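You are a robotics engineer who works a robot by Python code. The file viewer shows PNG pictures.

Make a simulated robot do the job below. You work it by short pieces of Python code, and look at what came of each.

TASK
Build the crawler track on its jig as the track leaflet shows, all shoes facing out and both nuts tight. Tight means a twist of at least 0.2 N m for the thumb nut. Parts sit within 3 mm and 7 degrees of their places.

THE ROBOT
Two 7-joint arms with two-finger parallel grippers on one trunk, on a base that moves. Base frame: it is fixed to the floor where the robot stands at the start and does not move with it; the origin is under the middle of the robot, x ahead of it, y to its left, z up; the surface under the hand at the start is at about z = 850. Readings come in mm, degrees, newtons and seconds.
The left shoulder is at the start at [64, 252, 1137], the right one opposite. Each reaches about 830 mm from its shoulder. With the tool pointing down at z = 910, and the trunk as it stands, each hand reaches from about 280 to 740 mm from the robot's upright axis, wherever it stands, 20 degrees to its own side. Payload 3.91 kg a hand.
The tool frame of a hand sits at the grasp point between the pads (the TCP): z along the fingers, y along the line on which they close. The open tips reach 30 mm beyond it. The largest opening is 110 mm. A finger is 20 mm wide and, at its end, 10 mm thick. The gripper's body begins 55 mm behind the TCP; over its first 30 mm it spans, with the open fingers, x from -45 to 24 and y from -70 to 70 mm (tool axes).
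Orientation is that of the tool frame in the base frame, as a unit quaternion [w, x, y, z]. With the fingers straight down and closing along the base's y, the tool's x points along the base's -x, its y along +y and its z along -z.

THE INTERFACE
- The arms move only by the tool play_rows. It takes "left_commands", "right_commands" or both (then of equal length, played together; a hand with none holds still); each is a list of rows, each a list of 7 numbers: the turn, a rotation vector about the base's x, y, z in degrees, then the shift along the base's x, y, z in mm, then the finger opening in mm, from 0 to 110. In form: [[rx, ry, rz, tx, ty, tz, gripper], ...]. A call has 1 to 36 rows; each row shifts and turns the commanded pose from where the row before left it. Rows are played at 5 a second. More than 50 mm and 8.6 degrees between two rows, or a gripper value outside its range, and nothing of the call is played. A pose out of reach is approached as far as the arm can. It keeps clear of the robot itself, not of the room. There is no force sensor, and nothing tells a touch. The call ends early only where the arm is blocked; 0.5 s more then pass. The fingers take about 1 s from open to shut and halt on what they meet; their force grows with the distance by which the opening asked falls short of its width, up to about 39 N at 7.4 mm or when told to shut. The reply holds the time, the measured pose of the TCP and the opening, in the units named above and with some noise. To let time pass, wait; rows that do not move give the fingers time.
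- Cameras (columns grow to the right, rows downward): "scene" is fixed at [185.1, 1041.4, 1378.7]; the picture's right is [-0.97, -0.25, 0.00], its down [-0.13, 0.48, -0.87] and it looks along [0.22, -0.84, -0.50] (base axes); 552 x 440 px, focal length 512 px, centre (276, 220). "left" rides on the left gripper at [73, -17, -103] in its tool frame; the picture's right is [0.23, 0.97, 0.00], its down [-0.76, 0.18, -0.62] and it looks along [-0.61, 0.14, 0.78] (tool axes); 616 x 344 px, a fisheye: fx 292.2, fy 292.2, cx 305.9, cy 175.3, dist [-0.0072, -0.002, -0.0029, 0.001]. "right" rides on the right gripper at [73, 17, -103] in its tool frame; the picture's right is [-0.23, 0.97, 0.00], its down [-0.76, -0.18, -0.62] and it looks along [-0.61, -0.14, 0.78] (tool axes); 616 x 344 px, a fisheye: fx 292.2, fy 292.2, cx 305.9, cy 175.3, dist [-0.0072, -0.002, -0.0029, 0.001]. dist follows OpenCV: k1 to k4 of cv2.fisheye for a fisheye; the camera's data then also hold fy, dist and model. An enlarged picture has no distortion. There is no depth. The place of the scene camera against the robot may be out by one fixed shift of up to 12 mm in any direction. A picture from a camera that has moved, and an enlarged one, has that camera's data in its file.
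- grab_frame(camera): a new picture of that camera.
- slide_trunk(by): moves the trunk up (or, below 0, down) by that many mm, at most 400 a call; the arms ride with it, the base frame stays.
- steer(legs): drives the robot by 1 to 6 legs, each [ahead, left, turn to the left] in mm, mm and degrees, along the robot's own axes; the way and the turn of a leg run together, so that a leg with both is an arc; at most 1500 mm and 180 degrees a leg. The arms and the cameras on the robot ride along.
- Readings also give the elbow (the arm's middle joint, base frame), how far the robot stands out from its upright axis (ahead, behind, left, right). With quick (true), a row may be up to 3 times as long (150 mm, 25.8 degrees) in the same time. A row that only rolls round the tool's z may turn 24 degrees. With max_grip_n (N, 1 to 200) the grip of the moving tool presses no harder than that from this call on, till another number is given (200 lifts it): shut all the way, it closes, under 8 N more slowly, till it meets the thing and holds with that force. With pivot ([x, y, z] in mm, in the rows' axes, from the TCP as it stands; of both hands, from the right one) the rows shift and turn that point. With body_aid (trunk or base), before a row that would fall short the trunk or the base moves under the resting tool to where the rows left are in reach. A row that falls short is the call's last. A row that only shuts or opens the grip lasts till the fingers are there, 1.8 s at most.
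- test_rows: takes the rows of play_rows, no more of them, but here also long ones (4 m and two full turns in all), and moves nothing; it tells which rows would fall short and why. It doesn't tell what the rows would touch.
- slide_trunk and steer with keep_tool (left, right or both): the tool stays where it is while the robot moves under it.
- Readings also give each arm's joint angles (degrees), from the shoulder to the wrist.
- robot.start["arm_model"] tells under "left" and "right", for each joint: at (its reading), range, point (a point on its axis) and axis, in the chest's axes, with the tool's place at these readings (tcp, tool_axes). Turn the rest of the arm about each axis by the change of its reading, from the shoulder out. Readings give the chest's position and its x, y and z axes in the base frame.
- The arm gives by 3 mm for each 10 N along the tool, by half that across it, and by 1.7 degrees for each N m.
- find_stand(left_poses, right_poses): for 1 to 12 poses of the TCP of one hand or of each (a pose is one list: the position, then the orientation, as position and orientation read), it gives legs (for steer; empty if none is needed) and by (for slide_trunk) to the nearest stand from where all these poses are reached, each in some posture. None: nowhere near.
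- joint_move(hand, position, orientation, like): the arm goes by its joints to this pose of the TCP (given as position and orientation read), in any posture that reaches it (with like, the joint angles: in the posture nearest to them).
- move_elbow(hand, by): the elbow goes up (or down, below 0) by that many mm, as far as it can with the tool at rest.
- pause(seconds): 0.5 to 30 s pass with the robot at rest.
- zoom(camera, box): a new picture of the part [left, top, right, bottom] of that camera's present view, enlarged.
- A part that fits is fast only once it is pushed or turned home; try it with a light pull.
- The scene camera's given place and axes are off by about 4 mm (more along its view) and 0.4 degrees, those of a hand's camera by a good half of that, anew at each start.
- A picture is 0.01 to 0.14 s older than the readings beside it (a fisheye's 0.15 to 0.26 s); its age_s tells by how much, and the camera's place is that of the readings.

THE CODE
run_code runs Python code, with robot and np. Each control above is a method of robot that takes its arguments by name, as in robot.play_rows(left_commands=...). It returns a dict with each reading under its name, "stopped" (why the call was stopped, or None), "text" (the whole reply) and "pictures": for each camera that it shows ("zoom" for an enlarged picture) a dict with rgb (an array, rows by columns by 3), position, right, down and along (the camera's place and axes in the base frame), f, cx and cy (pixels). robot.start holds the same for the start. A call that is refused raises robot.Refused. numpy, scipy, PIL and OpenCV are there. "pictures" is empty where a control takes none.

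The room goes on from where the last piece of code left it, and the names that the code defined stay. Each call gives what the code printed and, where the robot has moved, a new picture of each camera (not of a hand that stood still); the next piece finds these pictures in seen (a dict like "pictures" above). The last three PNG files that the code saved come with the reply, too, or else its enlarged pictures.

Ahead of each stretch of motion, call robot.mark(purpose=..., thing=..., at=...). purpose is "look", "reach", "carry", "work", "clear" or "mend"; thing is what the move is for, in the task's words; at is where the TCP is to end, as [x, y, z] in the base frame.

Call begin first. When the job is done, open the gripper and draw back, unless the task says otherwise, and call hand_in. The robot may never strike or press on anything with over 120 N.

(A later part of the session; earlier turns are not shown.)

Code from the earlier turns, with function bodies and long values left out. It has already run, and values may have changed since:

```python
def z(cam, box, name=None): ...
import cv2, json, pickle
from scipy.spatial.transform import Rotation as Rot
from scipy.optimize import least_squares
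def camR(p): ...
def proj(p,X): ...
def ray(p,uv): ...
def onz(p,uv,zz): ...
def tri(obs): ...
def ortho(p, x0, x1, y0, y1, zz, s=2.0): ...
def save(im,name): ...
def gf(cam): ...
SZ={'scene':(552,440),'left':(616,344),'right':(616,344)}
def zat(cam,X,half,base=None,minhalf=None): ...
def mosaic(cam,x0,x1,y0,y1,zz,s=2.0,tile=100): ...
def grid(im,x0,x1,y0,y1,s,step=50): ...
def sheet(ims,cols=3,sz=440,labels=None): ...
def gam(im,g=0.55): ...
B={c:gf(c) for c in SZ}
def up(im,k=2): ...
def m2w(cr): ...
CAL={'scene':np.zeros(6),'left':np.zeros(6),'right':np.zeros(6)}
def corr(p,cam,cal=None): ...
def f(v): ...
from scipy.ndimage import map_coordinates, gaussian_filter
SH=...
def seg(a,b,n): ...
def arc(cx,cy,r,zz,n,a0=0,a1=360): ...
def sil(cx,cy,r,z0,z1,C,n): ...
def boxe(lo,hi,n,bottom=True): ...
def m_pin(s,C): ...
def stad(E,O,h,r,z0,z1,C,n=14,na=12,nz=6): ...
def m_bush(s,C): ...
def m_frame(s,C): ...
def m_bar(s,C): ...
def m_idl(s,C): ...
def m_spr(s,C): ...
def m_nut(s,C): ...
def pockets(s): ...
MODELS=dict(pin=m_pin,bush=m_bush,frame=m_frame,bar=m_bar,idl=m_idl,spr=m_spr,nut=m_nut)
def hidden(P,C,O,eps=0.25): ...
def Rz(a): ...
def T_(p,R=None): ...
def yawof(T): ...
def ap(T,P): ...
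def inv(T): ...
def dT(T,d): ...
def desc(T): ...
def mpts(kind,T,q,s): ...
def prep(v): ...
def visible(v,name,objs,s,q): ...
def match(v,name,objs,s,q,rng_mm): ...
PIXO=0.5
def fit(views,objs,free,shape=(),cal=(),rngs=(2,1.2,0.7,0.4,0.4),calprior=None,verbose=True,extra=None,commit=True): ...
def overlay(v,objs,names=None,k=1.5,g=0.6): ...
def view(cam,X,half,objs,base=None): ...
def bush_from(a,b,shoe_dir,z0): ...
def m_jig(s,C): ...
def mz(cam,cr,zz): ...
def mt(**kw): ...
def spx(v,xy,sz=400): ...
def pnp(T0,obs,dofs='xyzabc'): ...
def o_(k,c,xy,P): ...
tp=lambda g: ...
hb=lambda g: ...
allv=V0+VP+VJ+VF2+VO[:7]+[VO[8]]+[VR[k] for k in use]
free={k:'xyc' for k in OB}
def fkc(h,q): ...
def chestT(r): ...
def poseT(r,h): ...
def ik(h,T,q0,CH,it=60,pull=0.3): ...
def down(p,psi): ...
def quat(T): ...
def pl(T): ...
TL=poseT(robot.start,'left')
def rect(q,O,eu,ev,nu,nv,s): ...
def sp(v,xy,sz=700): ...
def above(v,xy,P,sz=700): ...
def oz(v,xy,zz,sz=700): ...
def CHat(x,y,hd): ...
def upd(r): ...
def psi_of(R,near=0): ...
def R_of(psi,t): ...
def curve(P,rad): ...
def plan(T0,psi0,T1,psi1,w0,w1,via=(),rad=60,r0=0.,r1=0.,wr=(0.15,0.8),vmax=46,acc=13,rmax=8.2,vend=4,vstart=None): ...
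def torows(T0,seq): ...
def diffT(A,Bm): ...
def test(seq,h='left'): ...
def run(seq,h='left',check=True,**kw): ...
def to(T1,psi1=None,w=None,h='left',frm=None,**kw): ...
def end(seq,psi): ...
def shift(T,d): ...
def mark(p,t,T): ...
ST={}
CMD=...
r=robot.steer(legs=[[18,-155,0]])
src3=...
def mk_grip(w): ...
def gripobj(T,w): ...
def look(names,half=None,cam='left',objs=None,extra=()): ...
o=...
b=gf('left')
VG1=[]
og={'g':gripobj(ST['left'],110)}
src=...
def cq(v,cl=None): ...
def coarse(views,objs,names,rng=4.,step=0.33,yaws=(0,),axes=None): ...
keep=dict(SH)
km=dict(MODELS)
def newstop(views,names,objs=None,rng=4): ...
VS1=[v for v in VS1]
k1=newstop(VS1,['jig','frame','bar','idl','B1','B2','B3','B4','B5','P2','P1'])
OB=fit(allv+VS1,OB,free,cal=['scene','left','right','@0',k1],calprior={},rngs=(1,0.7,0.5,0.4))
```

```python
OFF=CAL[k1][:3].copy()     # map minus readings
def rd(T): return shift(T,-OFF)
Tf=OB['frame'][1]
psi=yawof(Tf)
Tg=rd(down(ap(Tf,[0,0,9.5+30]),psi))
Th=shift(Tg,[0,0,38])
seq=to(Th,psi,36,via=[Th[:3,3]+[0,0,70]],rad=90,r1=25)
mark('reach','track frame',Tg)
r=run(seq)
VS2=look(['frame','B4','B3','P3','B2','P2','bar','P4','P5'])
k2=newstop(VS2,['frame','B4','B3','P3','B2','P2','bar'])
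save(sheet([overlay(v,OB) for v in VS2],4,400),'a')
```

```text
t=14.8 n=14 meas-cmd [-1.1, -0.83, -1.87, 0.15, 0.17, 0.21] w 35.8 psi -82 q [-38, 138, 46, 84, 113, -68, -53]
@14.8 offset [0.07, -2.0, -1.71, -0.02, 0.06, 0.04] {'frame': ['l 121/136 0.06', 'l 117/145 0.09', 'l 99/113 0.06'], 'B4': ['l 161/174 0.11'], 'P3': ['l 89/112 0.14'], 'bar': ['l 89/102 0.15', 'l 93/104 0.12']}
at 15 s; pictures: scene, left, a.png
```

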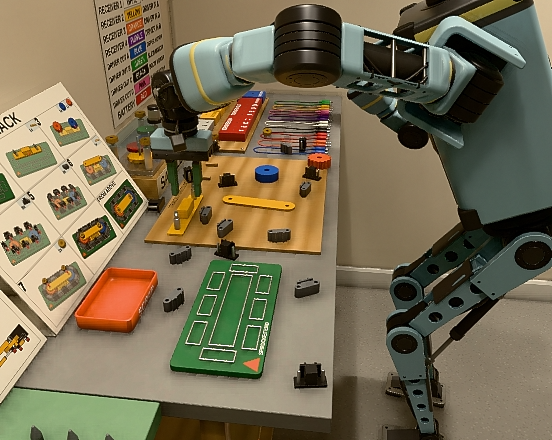

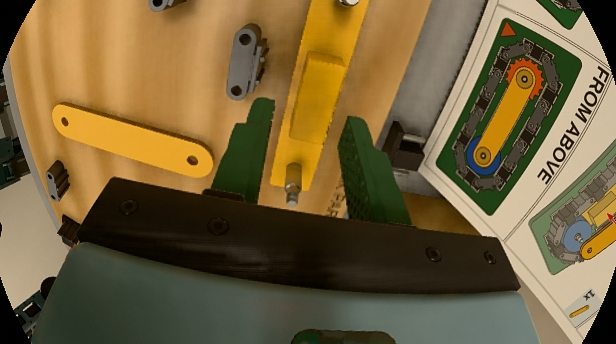

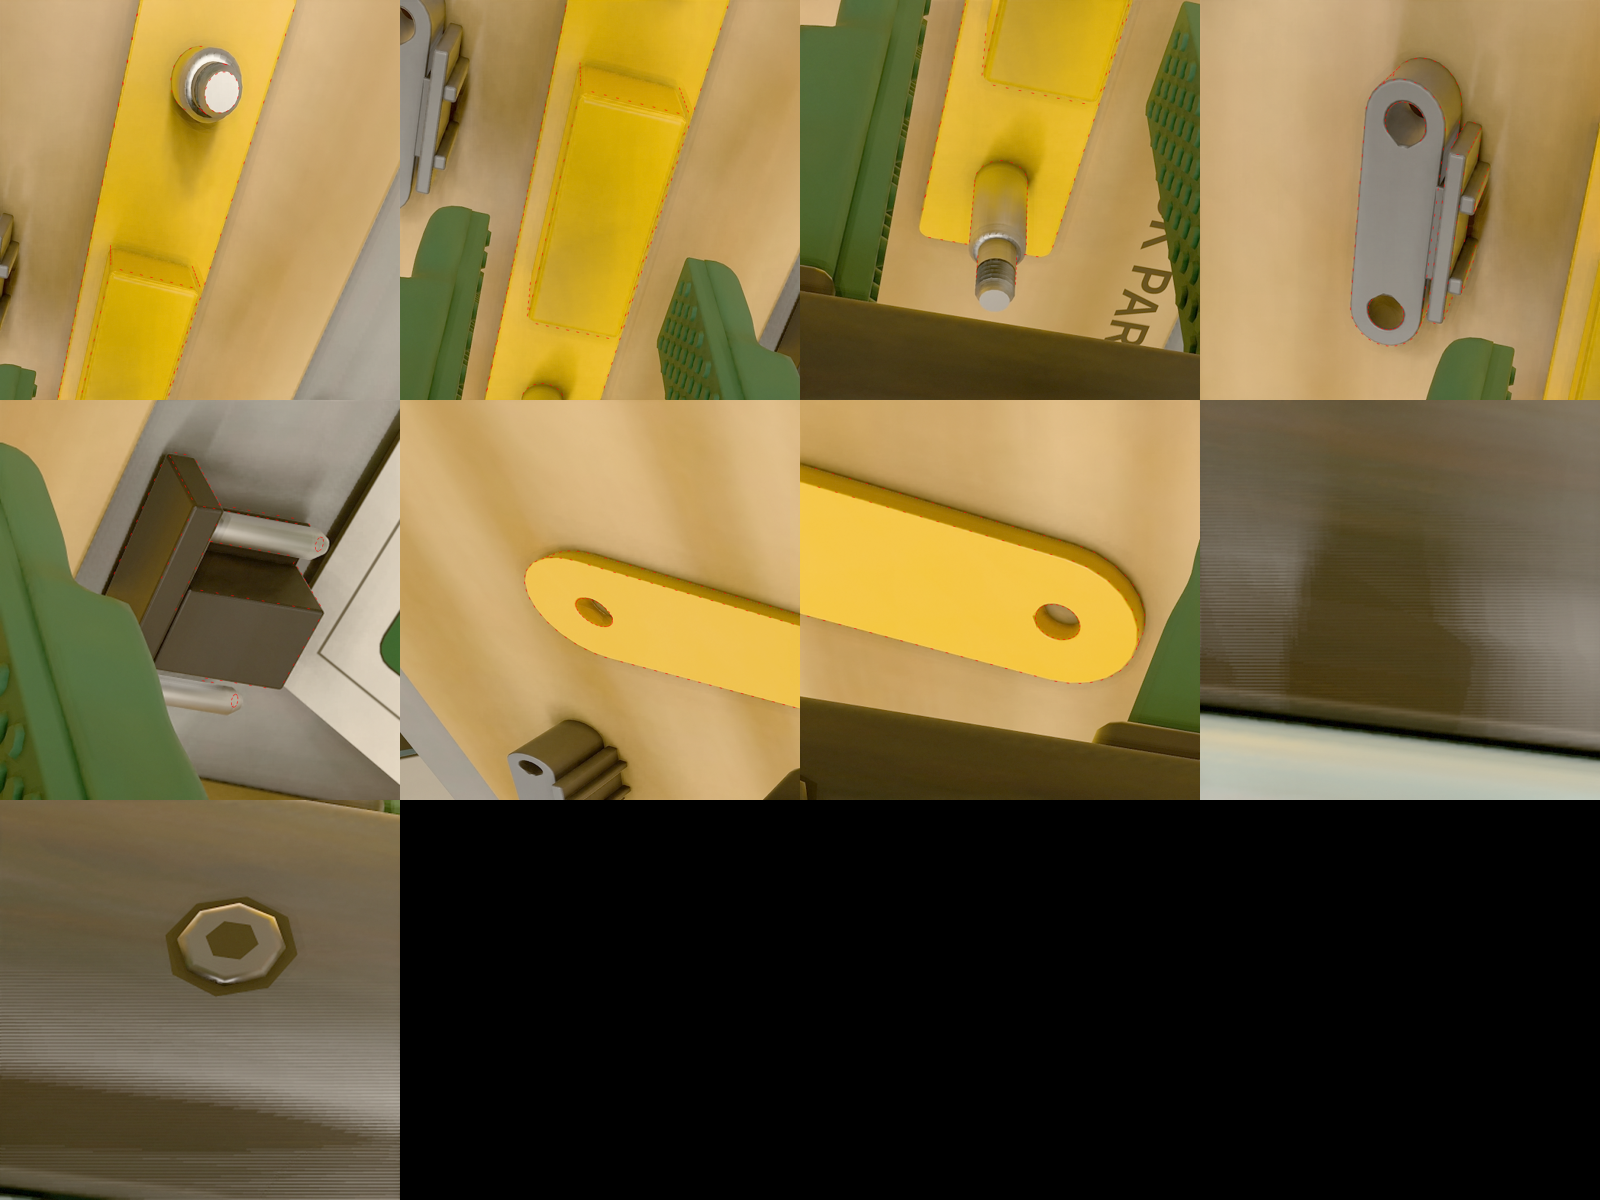

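```python
b=gf('left');VG2=[]
for g in (-1,1):
    v=view('left',ap(ST['left'],[0,g*21,20]),20,['g2'],b);VG2.append(v)
T1=VS1[0]['tool'];T2=ST['left'].copy()
og={'g':gripobj(T1,110),'g2':gripobj(T2,35.8)}
save(sheet([overlay(v,og) for v in VG2],2,750),'b')
vs=view('scene',T2[:3,3]+[0,0,-20],45,[]);save(up(gam(vs['pic']['rgb'],0.7)),'a')
```

```text
at 15 s; pictures: b.png, a.png
```

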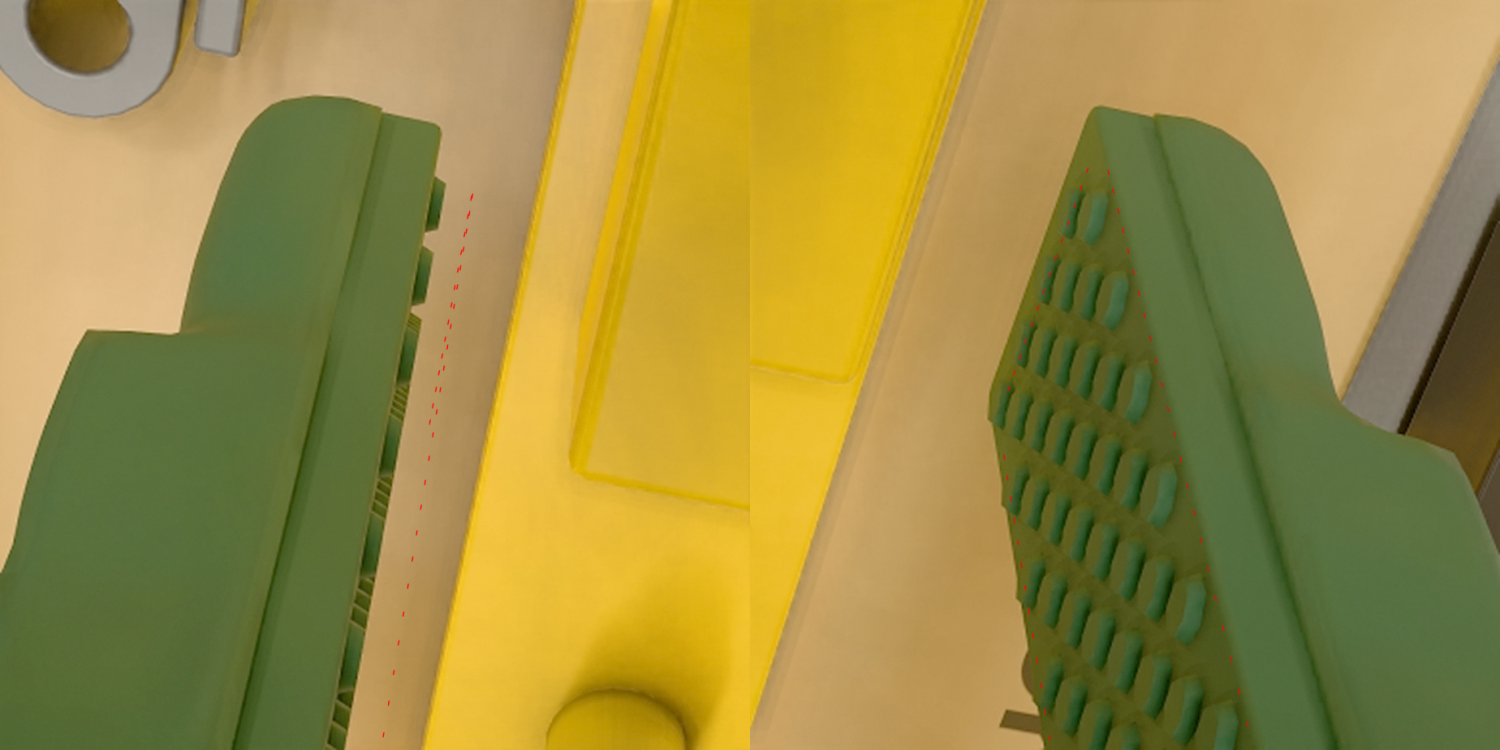

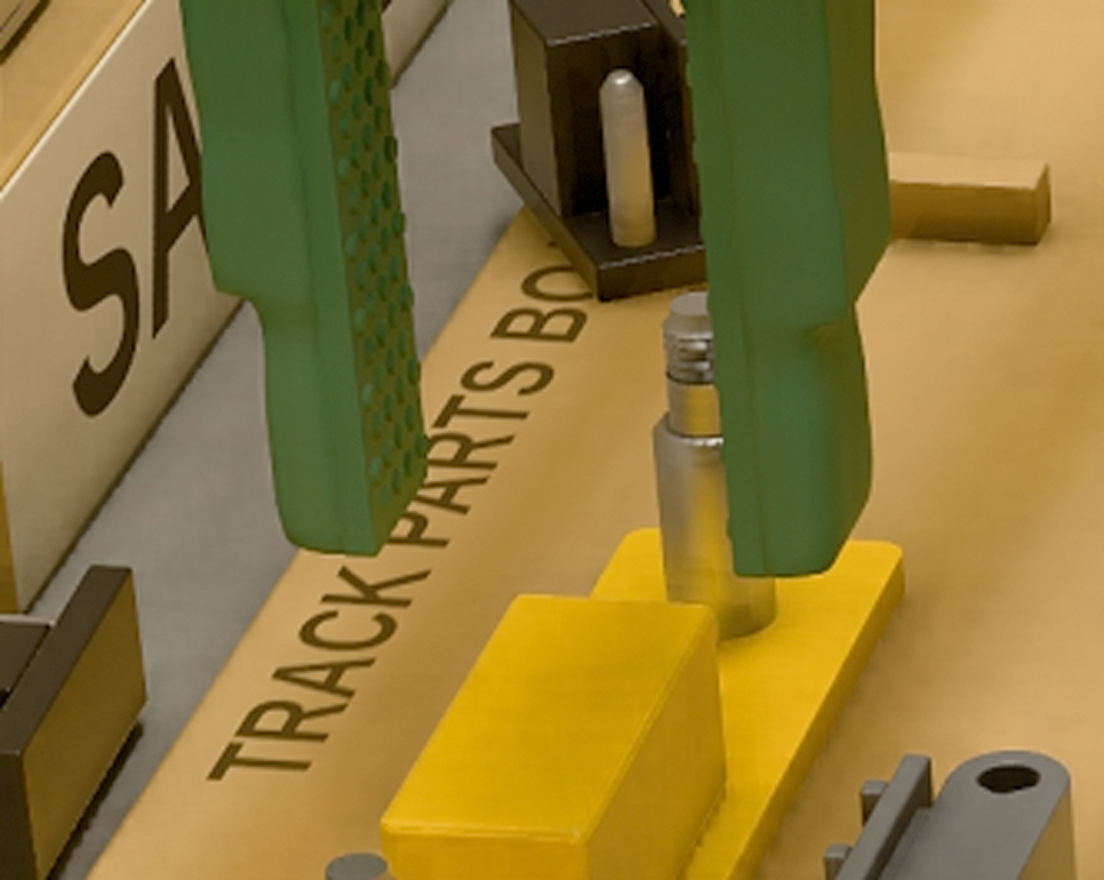

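```python
obsG=[(VG1[0],T1,110,-1,1,(457,196)),(VG1[0],T1,110,-1,-1,(459,366)),(VG1[1],T1,110,1,1,(1075,143)),(VG1[1],T1,110,1,-1,(989,308)),
(VG2[0],T2,35.8,-1,1,(441,127)),(VG2[1],T2,35.8,1,1,(1096,106)),(VG2[1],T2,35.8,1,-1,(990,392))]
def fG(x):
    cal=np.r_[x[:3],CAL['left'][3:]];r=[]
    for v,T,w,g,sx,xy in obsG:
        q=corr(v['pic'],'left',cal);uv=(np.array(xy,float)%750)*616/750
        r+=list(proj(q,ap(T,[sx*x[3],g*(w/2+x[4]),30]))[0]-uv)
    return np.array(r)
s=least_squares(fG,np.r_[CAL['left'][:3],9.6,0.5]);print(s.x,s.fun)
Rc=camR(VG2[0]['pic'])
print('camera offset in tool axes: from fingers',T2[:3,:3].T@(s.x[:3]@Rc),' present',T2[:3,:3].T@(CAL['left'][:3]@Rc))
print('cov sd',np.sqrt(np.diag(np.linalg.inv(s.jac.T@s.jac)))*2)
qsv=corr(vs['pic'],'scene')
for g,sx,xy in ((1,1,(378,555)),(1,-1,(430,468)),(-1,1,(735,574))):
    P=ap(T2,[sx*s.x[3],g*(35.8/2+s.x[4]),30]);d=ray(qsv,np.array(xy)/2)[0];e=P-qsv['position'];print('scene ray minus reading',qsv['position']+d*(e@d)-P)
```

```text
[-0.95  2.63  1.58  9.52  1.18] [ 0.61  5.04 -0.51  4.62  0.13  6.55 -0.61  3.58 -0.4  -3.69 -1.51 -3.47  2.26 -4.14]
camera offset in tool axes: from fingers [-3.17 -0.24 -0.41]  present [-0.98 -1.97 -0.75]
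cov sd [0.07 0.13 0.59 0.09 0.14]
scene ray minus reading [-1.81 -1.07  0.29]
scene ray minus reading [-1.78 -1.29  0.75]
scene ray minus reading [-1.16 -0.8   0.5 ]
at 15 s; pictures: none, as the robot has not moved
```

```python
def camT(p): return T_(p['position'],camR(p).T)
for nm,p,T in (('0',B['left'],TL),('1',VS1[0]['pic'],T1),('1g',VG1[0]['pic'],T1),('2',VS2[0]['pic'],T2),('2g',VG2[0]['pic'],T2),('2seen',seen['left'],T2),('2r',r['pictures'].get('left',seen['left']),T2)):
    Mx=inv(T)@camT(p);print(nm,Mx[:3,3],np.round(Mx[:3,:3].T,4).tolist())
print(r['text'])
```

```text
0 [  73.1  -15.  -103.4] [[0.2282, 0.9736, 0.0002], [-0.7599, 0.1783, -0.6251], [-0.6086, 0.1425, 0.7806]]
1 [  74.04  -17.95 -102.3 ] [[0.2282, 0.9736, -0.0001], [-0.7616, 0.1785, -0.623], [-0.6066, 0.1423, 0.7822]]
1g [  74.04  -17.95 -102.3 ] [[0.2282, 0.9736, -0.0001], [-0.7616, 0.1785, -0.623], [-0.6066, 0.1423, 0.7822]]
2 [  74.07  -17.54 -103.73] [[0.2261, 0.9741, 0.0017], [-0.7606, 0.1777, -0.6244], [-0.6086, 0.1399, 0.7811]]
2g [  74.07  -17.54 -103.73] [[0.2261, 0.9741, 0.0017], [-0.7606, 0.1777, -0.6244], [-0.6086, 0.1399, 0.7811]]
2seen [  74.07  -17.54 -103.73] [[0.2261, 0.9741, 0.0017], [-0.7606, 0.1777, -0.6244], [-0.6086, 0.1399, 0.7811]]
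2r [  74.07  -17.54 -103.73] [[0.2261, 0.9741, 0.0017], [-0.7606, 0.1777, -0.6244], [-0.6086, 0.1399, 0.7811]]
t: 14.8
left_position: [589.7, 186.4, 935.1]
left_orientation: [-0.002, 0.657, 0.754, 0.0]
left_width: 35.8
left_joint angles: [-37.6, 137.8, 45.9, 83.8, 113.3, -67.8, -52.7]
left_elbow: [323.8, 303.8, 1229.1]
right_position: [554.5, -530.7, 1026.8]
right_orientation: [0.585, 0.46, 0.57, 0.347]
right_width: 110.0
right_joint angles: [31.5, 23.1, 8.2, 132.3, 5.0, -53.8, 88.5]
right_elbow: [135.0, -545.2, 836.0]
left joints allow a turn about the tool's z of: [120.0, -230.0]
trunk travel left (down, up): [-400.0, 114.0]
robot x, y, heading: [14.1, -153.9, 0.1]
stands out: [631.0, 291.0, 539.0, 454.0]
chest position: [63.5, -157.8, 1147.2]
chest axes: [[0.8931, 0.0013, -0.4498], [-0.0015, 1.0, 0.0], [0.4498, 0.0007, 0.8931]]
at 15 s; pictures: none, as the robot has not moved
```

```python
U_,_,Vt_=np.linalg.svd(np.array([[0.2275,0.9738,0],[-0.7607,0.1778,-0.6242],[-0.6079,0.1420,0.7812]]).T)
MNT=T_([73,-17,-103],U_@Vt_)
def repose(p,T):
    C=T@MNT;p['position']=C[:3,3].copy();p['right'],p['down'],p['along']=C[:3,:3].T.copy();return p
for v in allv:
    if v['cam']=='left': repose(v['pic'],TL)
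for v in VS1+VG1: repose(v['pic'],T1)
for v in VS2+VG2: repose(v['pic'],T2)
_gf=gf;_view=view
def gf(cam):
    p=_gf(cam);return repose(p,ST['left']) if cam=='left' else p
def view(cam,X,half,objs,base=None):
    v=_view(cam,X,half,objs,base if base is not None else gf(cam))
    if v and cam=='left': repose(v['pic'],ST['left'])
    return v
s=least_squares(fG,np.r_[CAL['left'][:3],9.6,0.5]);print(s.x,s.fun)
print('camera offset in tool axes',MNT[:3,:3]@s.x[:3])
CAL['left'][:3]=s.x[:3];SH['g_x'],SH['g_o']=s.x[3:]
VS2=[v for v in VS2 if v['objs'][0] not in ('P4','P5')]
for k,vv in (('@0',[v for v in allv if v['cam']=='left']),(k1,VS1),(k2,VS2)):
    CAL[k]=np.zeros(6);coarse(vv,OB,list({v['objs'][0] for v in vv}),6);CAL[k][:3]=-coarse.d
    fit(vv,OB,{},cal=[k],calprior={},rngs=(1.5,1,0.6))
cl0=CAL['left'].copy()
OB=fit(allv+VS1+VS2,OB,free,shape=['b_h','bs_h','p_h','pin_h','pb_h','f_h','fk_h','fk_u','fk_v','st_h','b_hr'],cal=['scene','left','right','@0',k1,k2],calprior={},rngs=(0.8,0.5,0.4),extra=lambda o,s,c:(c['left'][:3]-cl0[:3])*10)
s=least_squares(fG,np.r_[CAL['left'][:3],9.6,0.5]);print(s.x,s.fun);print('camera offset in tool axes',MNT[:3,:3]@s.x[:3])
```

```text
[-1.55  1.58  1.98  9.51  0.95] [ 0.27 -0.64 -0.64 -0.23  0.42 -0.11 -0.55 -2.25  0.33 -0.17 -1.3   0.34  1.29  1.71]
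camera offset in tool axes [-2.75 -0.95  0.56]
@0 [-1.611, 1.062, 1.825, -0.001, -0.033, 0.041]
@11.5 [-2.311, 0.791, -0.069, -0.031, -0.021, 0.013]
@14.8 [-2.206, 0.426, 0.452, -0.028, 0.09, 0.007]
B1 p=[499.16 457.82 851.03] yaw=77.49 up=[0.0, 0.0, 1.0] tilt=0.00 | s 146/159 0.08; l 146/182 0.12; r 134/178 0.12; l 152/173 0.08
B2 p=[541.2  334.8  851.09] yaw=57.28 up=[0.0, 0.0, 1.0] tilt=0.00 | s 158/170 0.06; l 157/184 0.06; r 169/194 0.11; l 157/174 0.09
B3 p=[488.36 236.63 859.04] yaw=-103.44 up=[0.0, 0.0, 1.0] tilt=0.00 | s 148/163 0.07; l 150/161 0.05; r 165/175 0.08; l 152/163 0.07
B4 p=[543.27 195.54 859.07] yaw=-83.47 up=[0.0, 0.0, 1.0] tilt=0.00 | s 157/173 0.07; r 149/160 0.04; l 150/160 0.04; l 162/173 0.10
B5 p=[380.87 233.38 859.14] yaw=22.48 up=[0.0, 0.0, 1.0] tilt=0.00 | s 157/170 0.05; l 161/184 0.13; l 126/160 0.17
B6 p=[370.08  27.06 859.09] yaw=-98.05 up=[0.0, 0.0, 1.0] tilt=0.00 | s 161/172 0.07; l 150/175 0.08; r 96/132 0.15
P2 p=[464.61 303.76 851.27] yaw=168.11 up=[0.0, 0.0, 1.0] tilt=0.00 | s 178/207 0.09; l 151/213 0.07; r 187/209 0.09; l 149/214 0.11
P5 p=[556.48  30.67 859.05] yaw=29.68 up=[0.0, 0.0, 1.0] tilt=0.00 | s 174/201 0.11; l 180/200 0.09; r 158/197 0.10
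P6 p=[372.62 -59.71 859.08] yaw=-15.42 up=[0.0, 0.0, 1.0] tilt=0.00 | s 171/198 0.12; l 152/198 0.11; r 197/222 0.09
P4 p=[658.02  26.21 859.11] yaw=130.17 up=[0.0, 0.0, 1.0] tilt=0.00 | s 167/185 0.09; l 138/174 0.10; r 162/198 0.12
jig p=[399.3  456.84 863.45] yaw=-82.36 up=[0.0, 0.0, 1.0] tilt=0.00 | s 175/175 0.02; s 252/252 0.03; s 238/238 0.02; s 173/173 0.07; l 132/132 0.02; l 193/193 0.02; l 192/192 0.04; l 135/135 0.14; r 225/225 0.03; r 232/232 0.05; r 232/232 0.04; l 140/140 0.02; l 205/205 0.02; l 194/197 0.03; l 153/153 0.03
frame p=[591.55 189.92 858.98] yaw=-82.33 up=[0.0, 0.0, 1.0] tilt=0.00 | s 211/233 0.06; s 199/222 0.04; s 162/177 0.08; r 110/135 0.05; l 153/167 0.06; l 168/187 0.04; l 136/150 0.04; l 119/136 0.06; l 126/145 0.07; l 110/115 0.05
bar p=[459.62 105.57 858.96] yaw=0.63 up=[0.0, 0.0, 1.0] tilt=0.00 | s 215/231 0.09; l 190/230 0.09; r 201/226 0.09; l 91/111 0.10; l 80/111 0.04; l 85/102 0.13; l 96/104 0.12
idl p=[477.66 -29.4  859.05] yaw=0.00 up=[0.0, 0.0, 1.0] tilt=0.00 | s 146/148 0.06; l 138/147 0.06; r 134/144 0.09; l 124/146 0.08
spr p=[ 370.05 -137.96  859.25] yaw=5.31 up=[-0.002, 0.001, 1.0] tilt=0.12 | s 112/120 0.08; r 119/120 0.05
P1 p=[253.26 566.22 851.3 ] yaw=-162.82 up=[0.0, 0.0, 1.0] tilt=0.00 | s 178/202 0.08; l 95/108 0.08; l 194/206 0.08
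P3 p=[658.3  165.3  863.96] yaw=-80.20 up=[0.985, 0.17, -0.0] tilt=90.01 | s 133/165 0.07; l 126/161 0.11; l 90/111 0.12
P7 p=[ 667.29 -160.95  858.4 ] yaw=62.47 up=[-0.032, 0.305, 0.952] tilt=17.85 | s 136/197 0.15; l 155/203 0.10; r 174/211 0.09; l 180/211 0.08
P8 p=[ 438.37 -250.21  854.69] yaw=100.38 up=[0.064, 0.015, 0.998] tilt=3.75 | s 130/176 0.14; r 151/172 0.08
B7 p=[ 473.88 -216.23  853.2 ] yaw=-43.29 up=[0.036, -0.114, 0.993] tilt=6.84 | s 122/149 0.09; r 142/169 0.07
B8 p=[296.77 375.62 851.2 ] yaw=-142.33 up=[0.0, 0.0, 1.0] tilt=0.00 | s 158/158 0.05
N1 p=[ 686.81 -231.01  861.58] yaw=0.00 up=[0.0, -0.002, 1.0] tilt=0.10 | s 101/122 0.10; l 82/123 0.18; r 88/122 0.13
N2 p=[ 561.58 -336.13  853.65] yaw=0.11 up=[-0.137, 0.236, 0.962] tilt=15.86 | s 102/123 0.11; r 97/122 0.11
{'b_h': 19.63, 'bs_h': 22.57, 'p_h': 27.45, 'pin_h': 25.1, 'pb_h': 4.48, 'f_h': 4.72, 'fk_h': 25.86, 'fk_u': 25.86, 'fk_v': 10.94, 'st_h': 42.88, 'b_hr': 3.2}
scene [4.302, 2.051, -8.701, 0.037, 0.33, -0.134]
left [-1.553, 1.576, 1.978, -0.153, 0.1, 0.151]
right [1.413, -1.074, -0.506, -0.115, 0.084, -0.121]
@0 [-1.728, 1.09, 1.852, 0.016, -0.033, 0.046]
@11.5 [-2.406, 0.826, 0.009, -0.016, -0.017, 0.017]
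@14.8 [-1.987, 0.382, 0.399, -0.037, 0.123, -0.002]
[-1.47  1.55  1.96  9.51  0.95] [ 0.32 -0.69 -0.57 -0.31  0.47 -0.03 -0.52 -2.19  0.28 -0.22 -1.33  0.37  1.27  1.72]
camera offset in tool axes [-2.71 -0.88  0.57]
at 15 s; pictures: none, as the robot has not moved
```

```python
src4=r'''
DISC={}
def setdisc(key):
    H=dT(ST['left'],CAL[key]);DISC['d']=diffT(H,CMD['left']);DISC['here']=H;DISC.setdefault('log',[]).append((key,CMD['psi_left'],H[:3,3].copy(),DISC['d'].copy()))
    return H
def cmd_of(Tmap,far=False):
    d=DISC['d'].copy()
    if far: d=DISC['avg']
    return dT(Tmap,-d)
def here(): return dT(CMD['left'],DISC['d'])
def grip(w,n=1): return [(CMD['left'],w)]*n
'''
exec(src4)
H=setdisc(k2);print(DISC['d']);DISC['avg']=np.array([-2.6,0.1,-0.7,0,0,0])
Tf=OB['frame'][1];psi=yawof(Tf)
Tg=cmd_of(down(ap(Tf,[0,0,9.5+30]),psi))
seq=to(Tg,psi,via=[Tg[:3,3]+[0,0,22]],rad=10,r1=15,vmax=20,acc=6)
seq+=[(Tg,0.)]
r=run(seq,max_grip_n=30)
VS3=look(['frame','B4','bar'])
k3=newstop(VS3,['B4','bar','frame']);H=setdisc(k3);print(DISC['d'])
```

```text
[-3.09 -0.45 -1.47  0.11  0.3   0.2 ]
t=17.2 n=5 meas-cmd [-1.84, -0.47, -2.65, -0.19, -0.05, -0.17] w 21.4 psi -83 q [-42, 138, 45, 82, 112, -64, -54]
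@17.2 offset [-0.94, -0.62, 1.35, -0.02, 0.03, 0.03] {'frame': ['l 59/131 0.28', 'l 52/74 0.15', 'l 15/20 0.10'], 'B4': ['l 164/170 0.11'], 'bar': ['l 82/95 0.14', 'l 19/19 0.07']}
[-2.78 -1.09 -1.3  -0.21 -0.02 -0.14]
at 17 s; pictures: scene, left, 387_zoom.png, 388_zoom.png, 389_zoom.png
```

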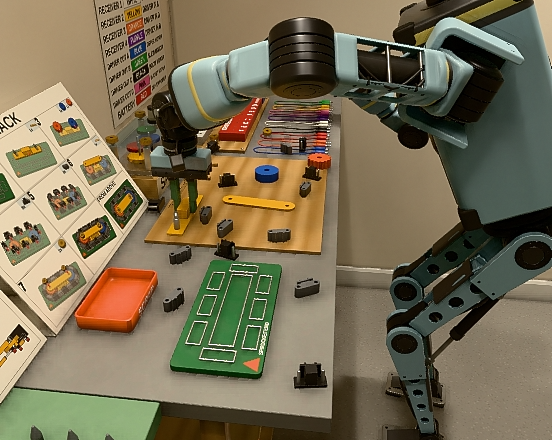

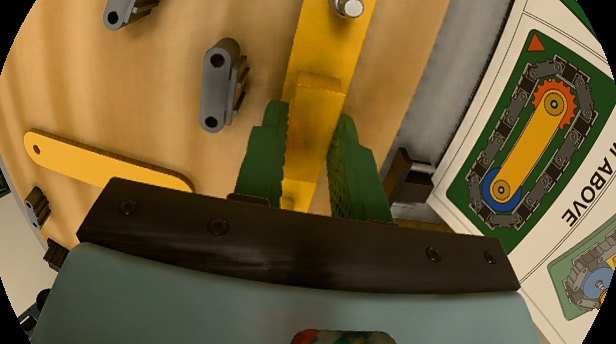

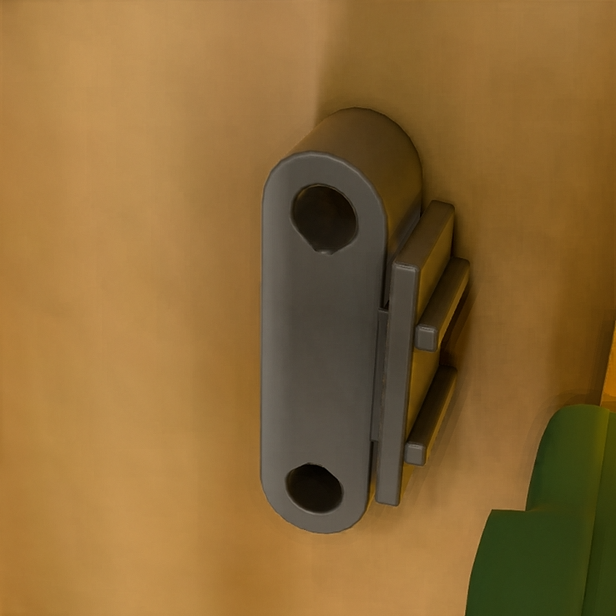

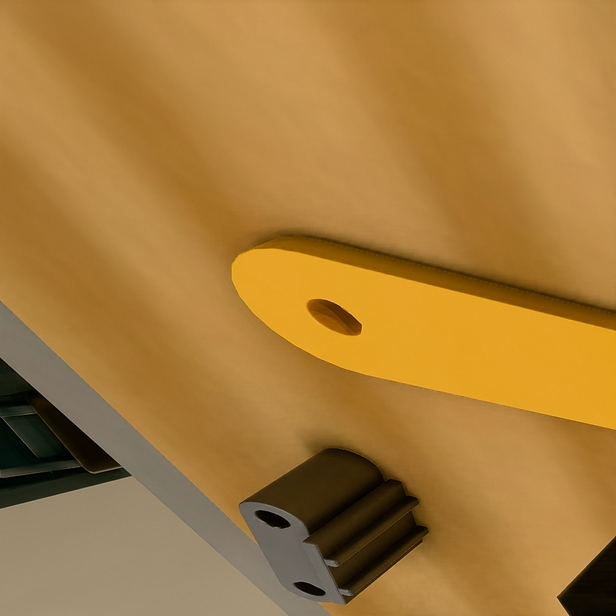

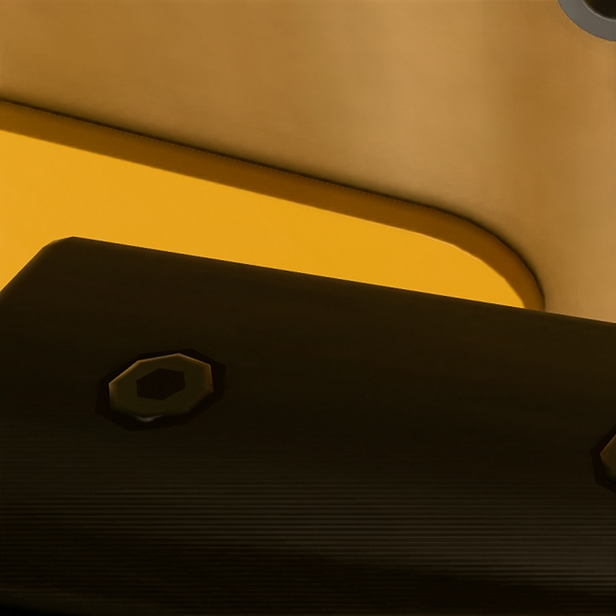

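```python
Vf=[v for v in VS3 if v['objs']==['frame']]
o=coarse(Vf,OB,['frame'],2);o=fit(Vf,o,{'frame':'xyzabc'},rngs=(1,0.6,0.4),commit=False)
INH=inv(H)@o['frame'][1];print(desc(INH))
J=OB['jig'][1]
Tplace=J@inv(INH)
Th=cmd_of(shift(Tplace,[0,0,8]),far=True)
c=CMD['left'][:3,3]
seq=to(Th,via=[c+[0,0,70],Th[:3,3]+[0,0,58]],rad=45,r0=20,r1=20,acc=9,vmax=40,vend=3)
mark('carry','track frame',Tplace)
r=run(seq)
HELD='frame'
OB['frame']=('frame',dT(CMD['left'],DISC['avg'])@INH)
VJ4=look(['jig']);VH=look(['frame'])
k4=newstop(VJ4,['jig']);H=setdisc(k4);print(DISC['d'])
for v in VH: v['stop']=k4
OB['frame']=('frame',H@INH)
OB=fit(VH,OB,{'frame':'xyzabc'},rngs=(1.2,0.8,0.5,0.4))
print('in jig',desc(inv(J)@OB['frame'][1]));print('in hand',desc(inv(H)@OB['frame'][1]))
save(sheet([overlay(v,OB,['jig','frame']) for v in VJ4+VH],4,400),'a')
```

```text
frame p=[591.83 189.5  858.36] yaw=-82.72 up=[-0.007, 0.002, 1.0] tilt=0.41 | l 121/129 0.04; l 70/75 0.06; l 21/21 0.06
p=[ 0.47 -0.19 40.28] yaw=-179.96 up=[-0.003, -0.002, -1.0] tilt=179.79
t=20.6 n=15 meas-cmd [-1.6, -2.44, -1.14, 0.03, -0.08, 0.02] w 21.4 psi -82 q [-7, 85, 32, 93, 86, -88, -82]
@20.6 offset [-1.31, 1.58, 1.39, 0.01, -0.0, 0.01] {'jig': ['l 109/115 0.06', 'l 45/63 0.11', 'l 13/15 0.04']}
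[-2.91 -0.86  0.26  0.04 -0.09  0.03]
frame p=[399.12 456.06 872.54] yaw=-82.22 up=[-0.001, -0.002, 1.0] tilt=0.15 | l 126/132 0.05; l 76/83 0.07; l 23/25 0.09
in jig p=[ 0.75 -0.28  9.09] yaw=0.14 up=[0.002, -0.001, 1.0] tilt=0.15
in hand p=[ 0.61 -0.1  40.15] yaw=179.93 up=[-0.005, -0.002, -1.0] tilt=179.70
at 21 s; pictures: scene, left, a.png
```

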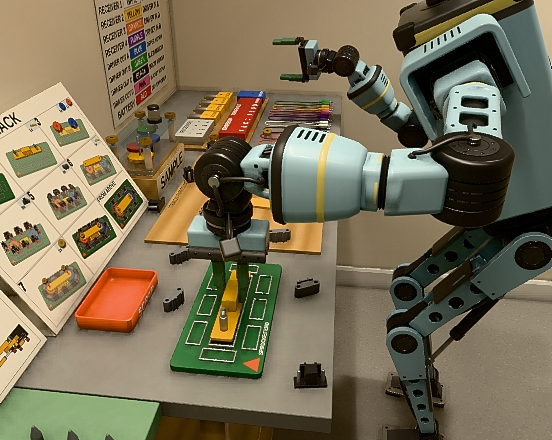

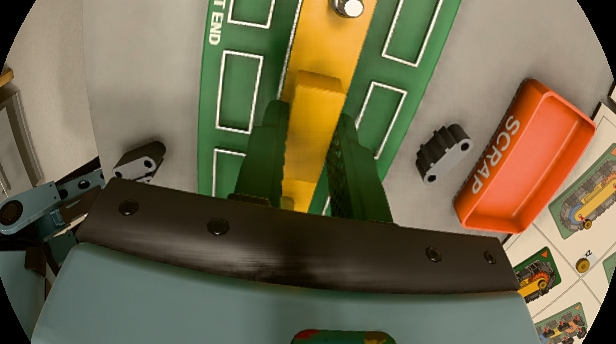

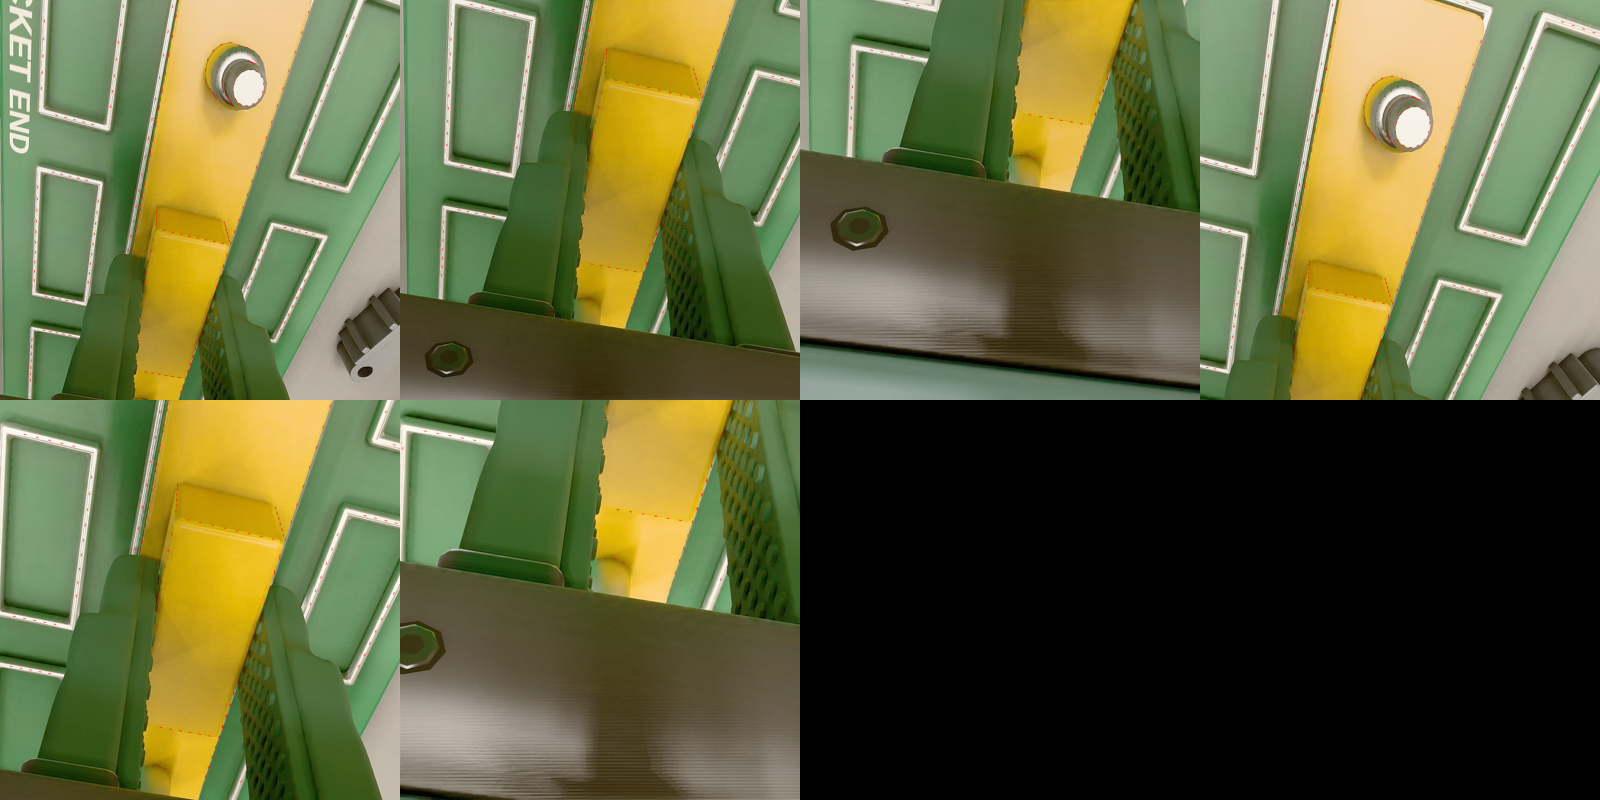

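```python
INH=inv(H)@OB['frame'][1]
Tc=cmd_of(shift(J@inv(INH),[0,0,-0.3]))
seq=to(Tc,via=[Tc[:3,3]+[0,0,5.5]],rad=1.5,r1=5,vmax=2.5,acc=1,vend=1.5)
r=run(seq)
def measure(held,refs=('jig',),dofs='xyzabc',show=True,also=(),rng=3,cam2=False):
    global H,OB,VREF,VH,INH
    OB[held]=(OB[held][0],here()@INH) if held else None
    if not held: OB.pop(held)
    VREF=look(list(refs));key=newstop(VREF,list(refs),rng=rng);H=setdisc(key);print('disc',np.round(DISC['d'],2).tolist())
    VH=[]
    if held:
        OB[held]=(OB[held][0],H@INH);VH=look([held])
        for v in VH: v['stop']=key
        OB=coarse(VH,OB,[held],1.5,0.25)
        OB=fit(VH,OB,{held:dofs},rngs=(0.8,0.5,0.4,0.3))
        INH=inv(H)@OB[held][1]
        print('in jig',desc(inv(OB['jig'][1])@OB[held][1]));print('in hand',desc(INH))
    if show: save(sheet([overlay(v,OB,[k for k in (*refs,held,*also) if k]) for v in (VH+VREF)[:8]],4,400),'a')
    return key
measure('frame')
vs=[view('scene',ap(J,[u,0,10]),45,['frame','jig']) for u in (-65,65)]
o=fit(vs,OB,{'frame':'xyzc'},rngs=(0.8,0.5),commit=False);print('scene: in jig',desc(inv(J)@o['frame'][1]))
save(sheet([overlay(v,OB) for v in vs],2,750),'b')
```

```text
t=21.9 n=5 meas-cmd [-1.43, -0.81, -1.55, 0.17, -0.15, 0.16] w 21.4 psi -82 q [-7, 85, 31, 93, 86, -87, -82]
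@21.9 offset [-1.38, 0.18, 2.22, 0.01, -0.0, -0.0] {'jig': ['l 116/126 0.08', 'l 47/60 0.08', 'l 13/14 0.08']}
disc [-2.81, -0.63, 0.68, 0.18, -0.15, 0.16]
frame p=[399.48 457.14 863.59] yaw=-82.17 up=[-0.0, -0.001, 1.0] tilt=0.06 | l 122/130 0.05; l 65/74 0.08; l 18/20 0.12
in jig p=[-0.28  0.22  0.14] yaw=0.19 up=[0.001, -0.001, 1.0] tilt=0.06
in hand p=[ 0.58 -0.07 40.13] yaw=179.87 up=[-0.004, -0.001, -1.0] tilt=179.79
frame p=[398.86 458.64 864.98] yaw=-82.22 up=[-0.0, -0.001, 1.0] tilt=0.06 | s 122/170 0.10; s 59/150 0.16
scene: in jig p=[-1.85 -0.2   1.53] yaw=0.13 up=[0.001, -0.001, 1.0] tilt=0.06
at 22 s; pictures: scene, left, a.png, b.png
```

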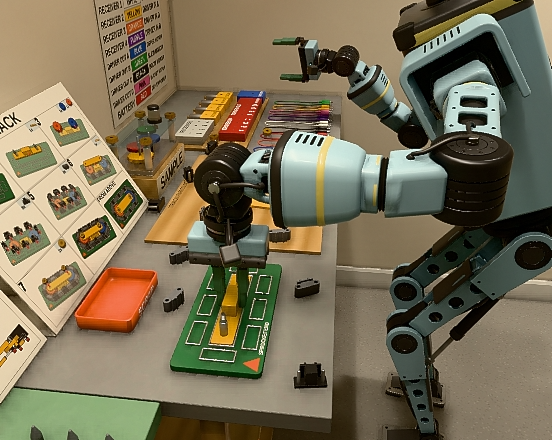

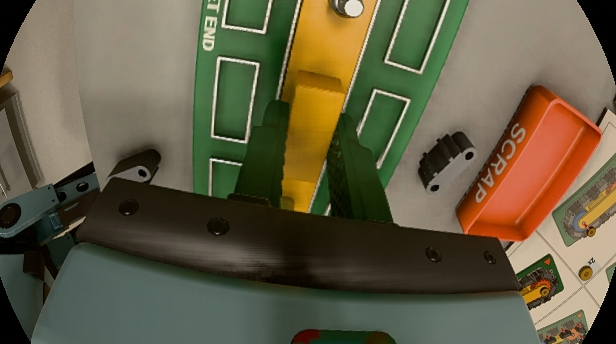

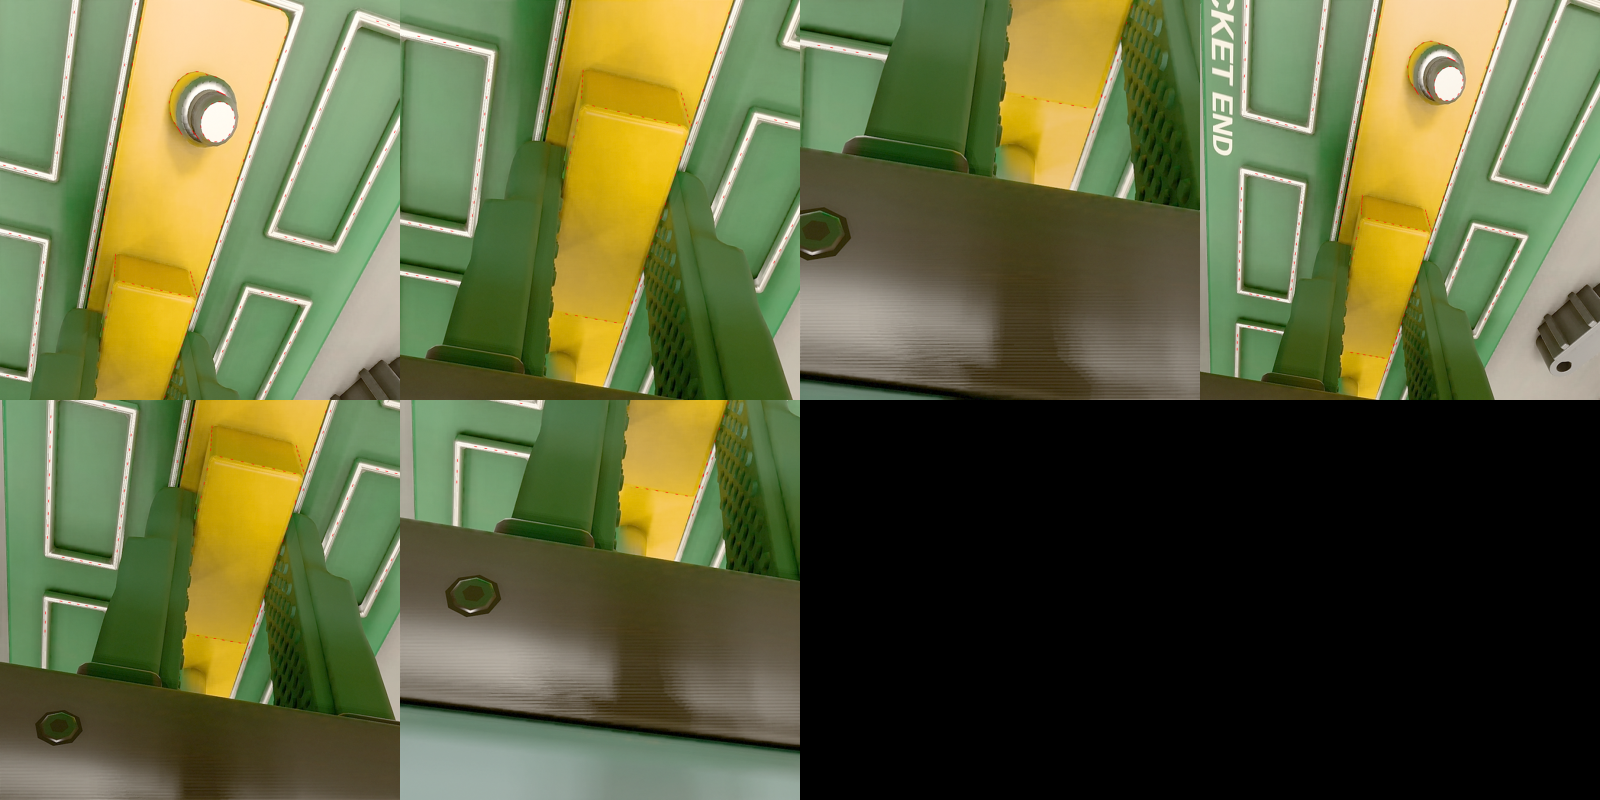

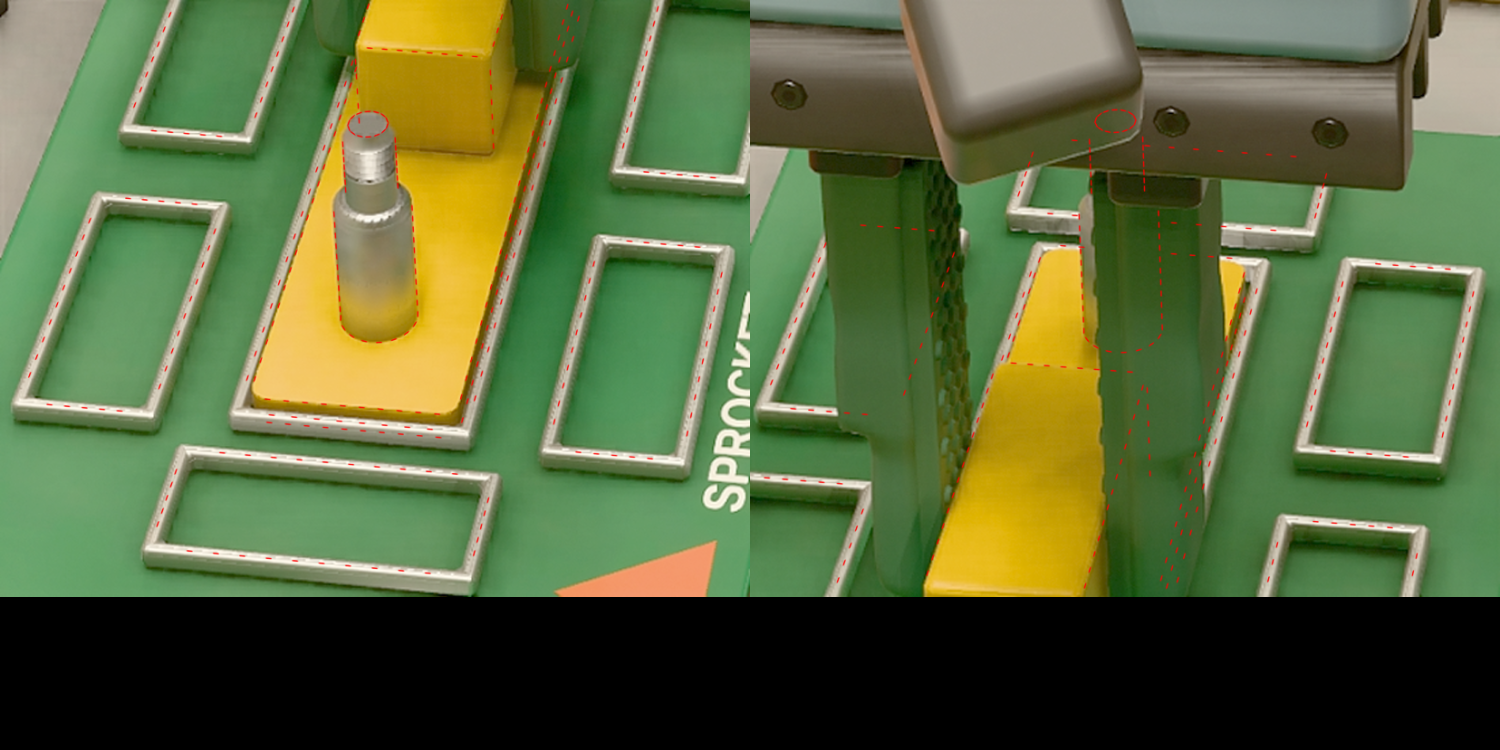

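```python
Pl=np.array([[658.15,548.7,883.57],[679.9,421.73,891.75],[685.51,287.13,875.15],[635.1,574.03,853.27],[698.5,152.55,853]])
eu=Rz(-82.36)[:,0];ex=Rz(-82.36)[:,1];ev=ex*np.cos(np.radians(57))+np.array([0,0,np.sin(np.radians(57))])
O=Pl[2]+ev*95-eu*25
def rect2(q,O,eu,ev,nu,nv,s):
    U,V=np.meshgrid(np.arange(int(nu*s))/s,np.arange(int(nv*s))/s)
    P=np.asarray(O,float)+U.reshape(-1,1)*np.asarray(eu,float)+V.reshape(-1,1)*np.asarray(ev,float)
    uv=(proj(q,P)-PIXO).astype(np.float32)
    return cv2.remap(gam(q['rgb'],0.7),uv[:,0].reshape(U.shape),uv[:,1].reshape(U.shape),cv2.INTER_CUBIC)
v=view('scene',O+eu*80-ev*60,70,[]);save(rect2(cq(v),O,eu,-ev,160,110,8),'a')
O2=Pl[1]+ev*95-eu*25
v=view('scene',O2+eu*80-ev*60,70,[]);save(rect2(cq(v),O2,eu,-ev,160,110,8),'b')
```

```text
at 22 s; pictures: a.png, b.png
```

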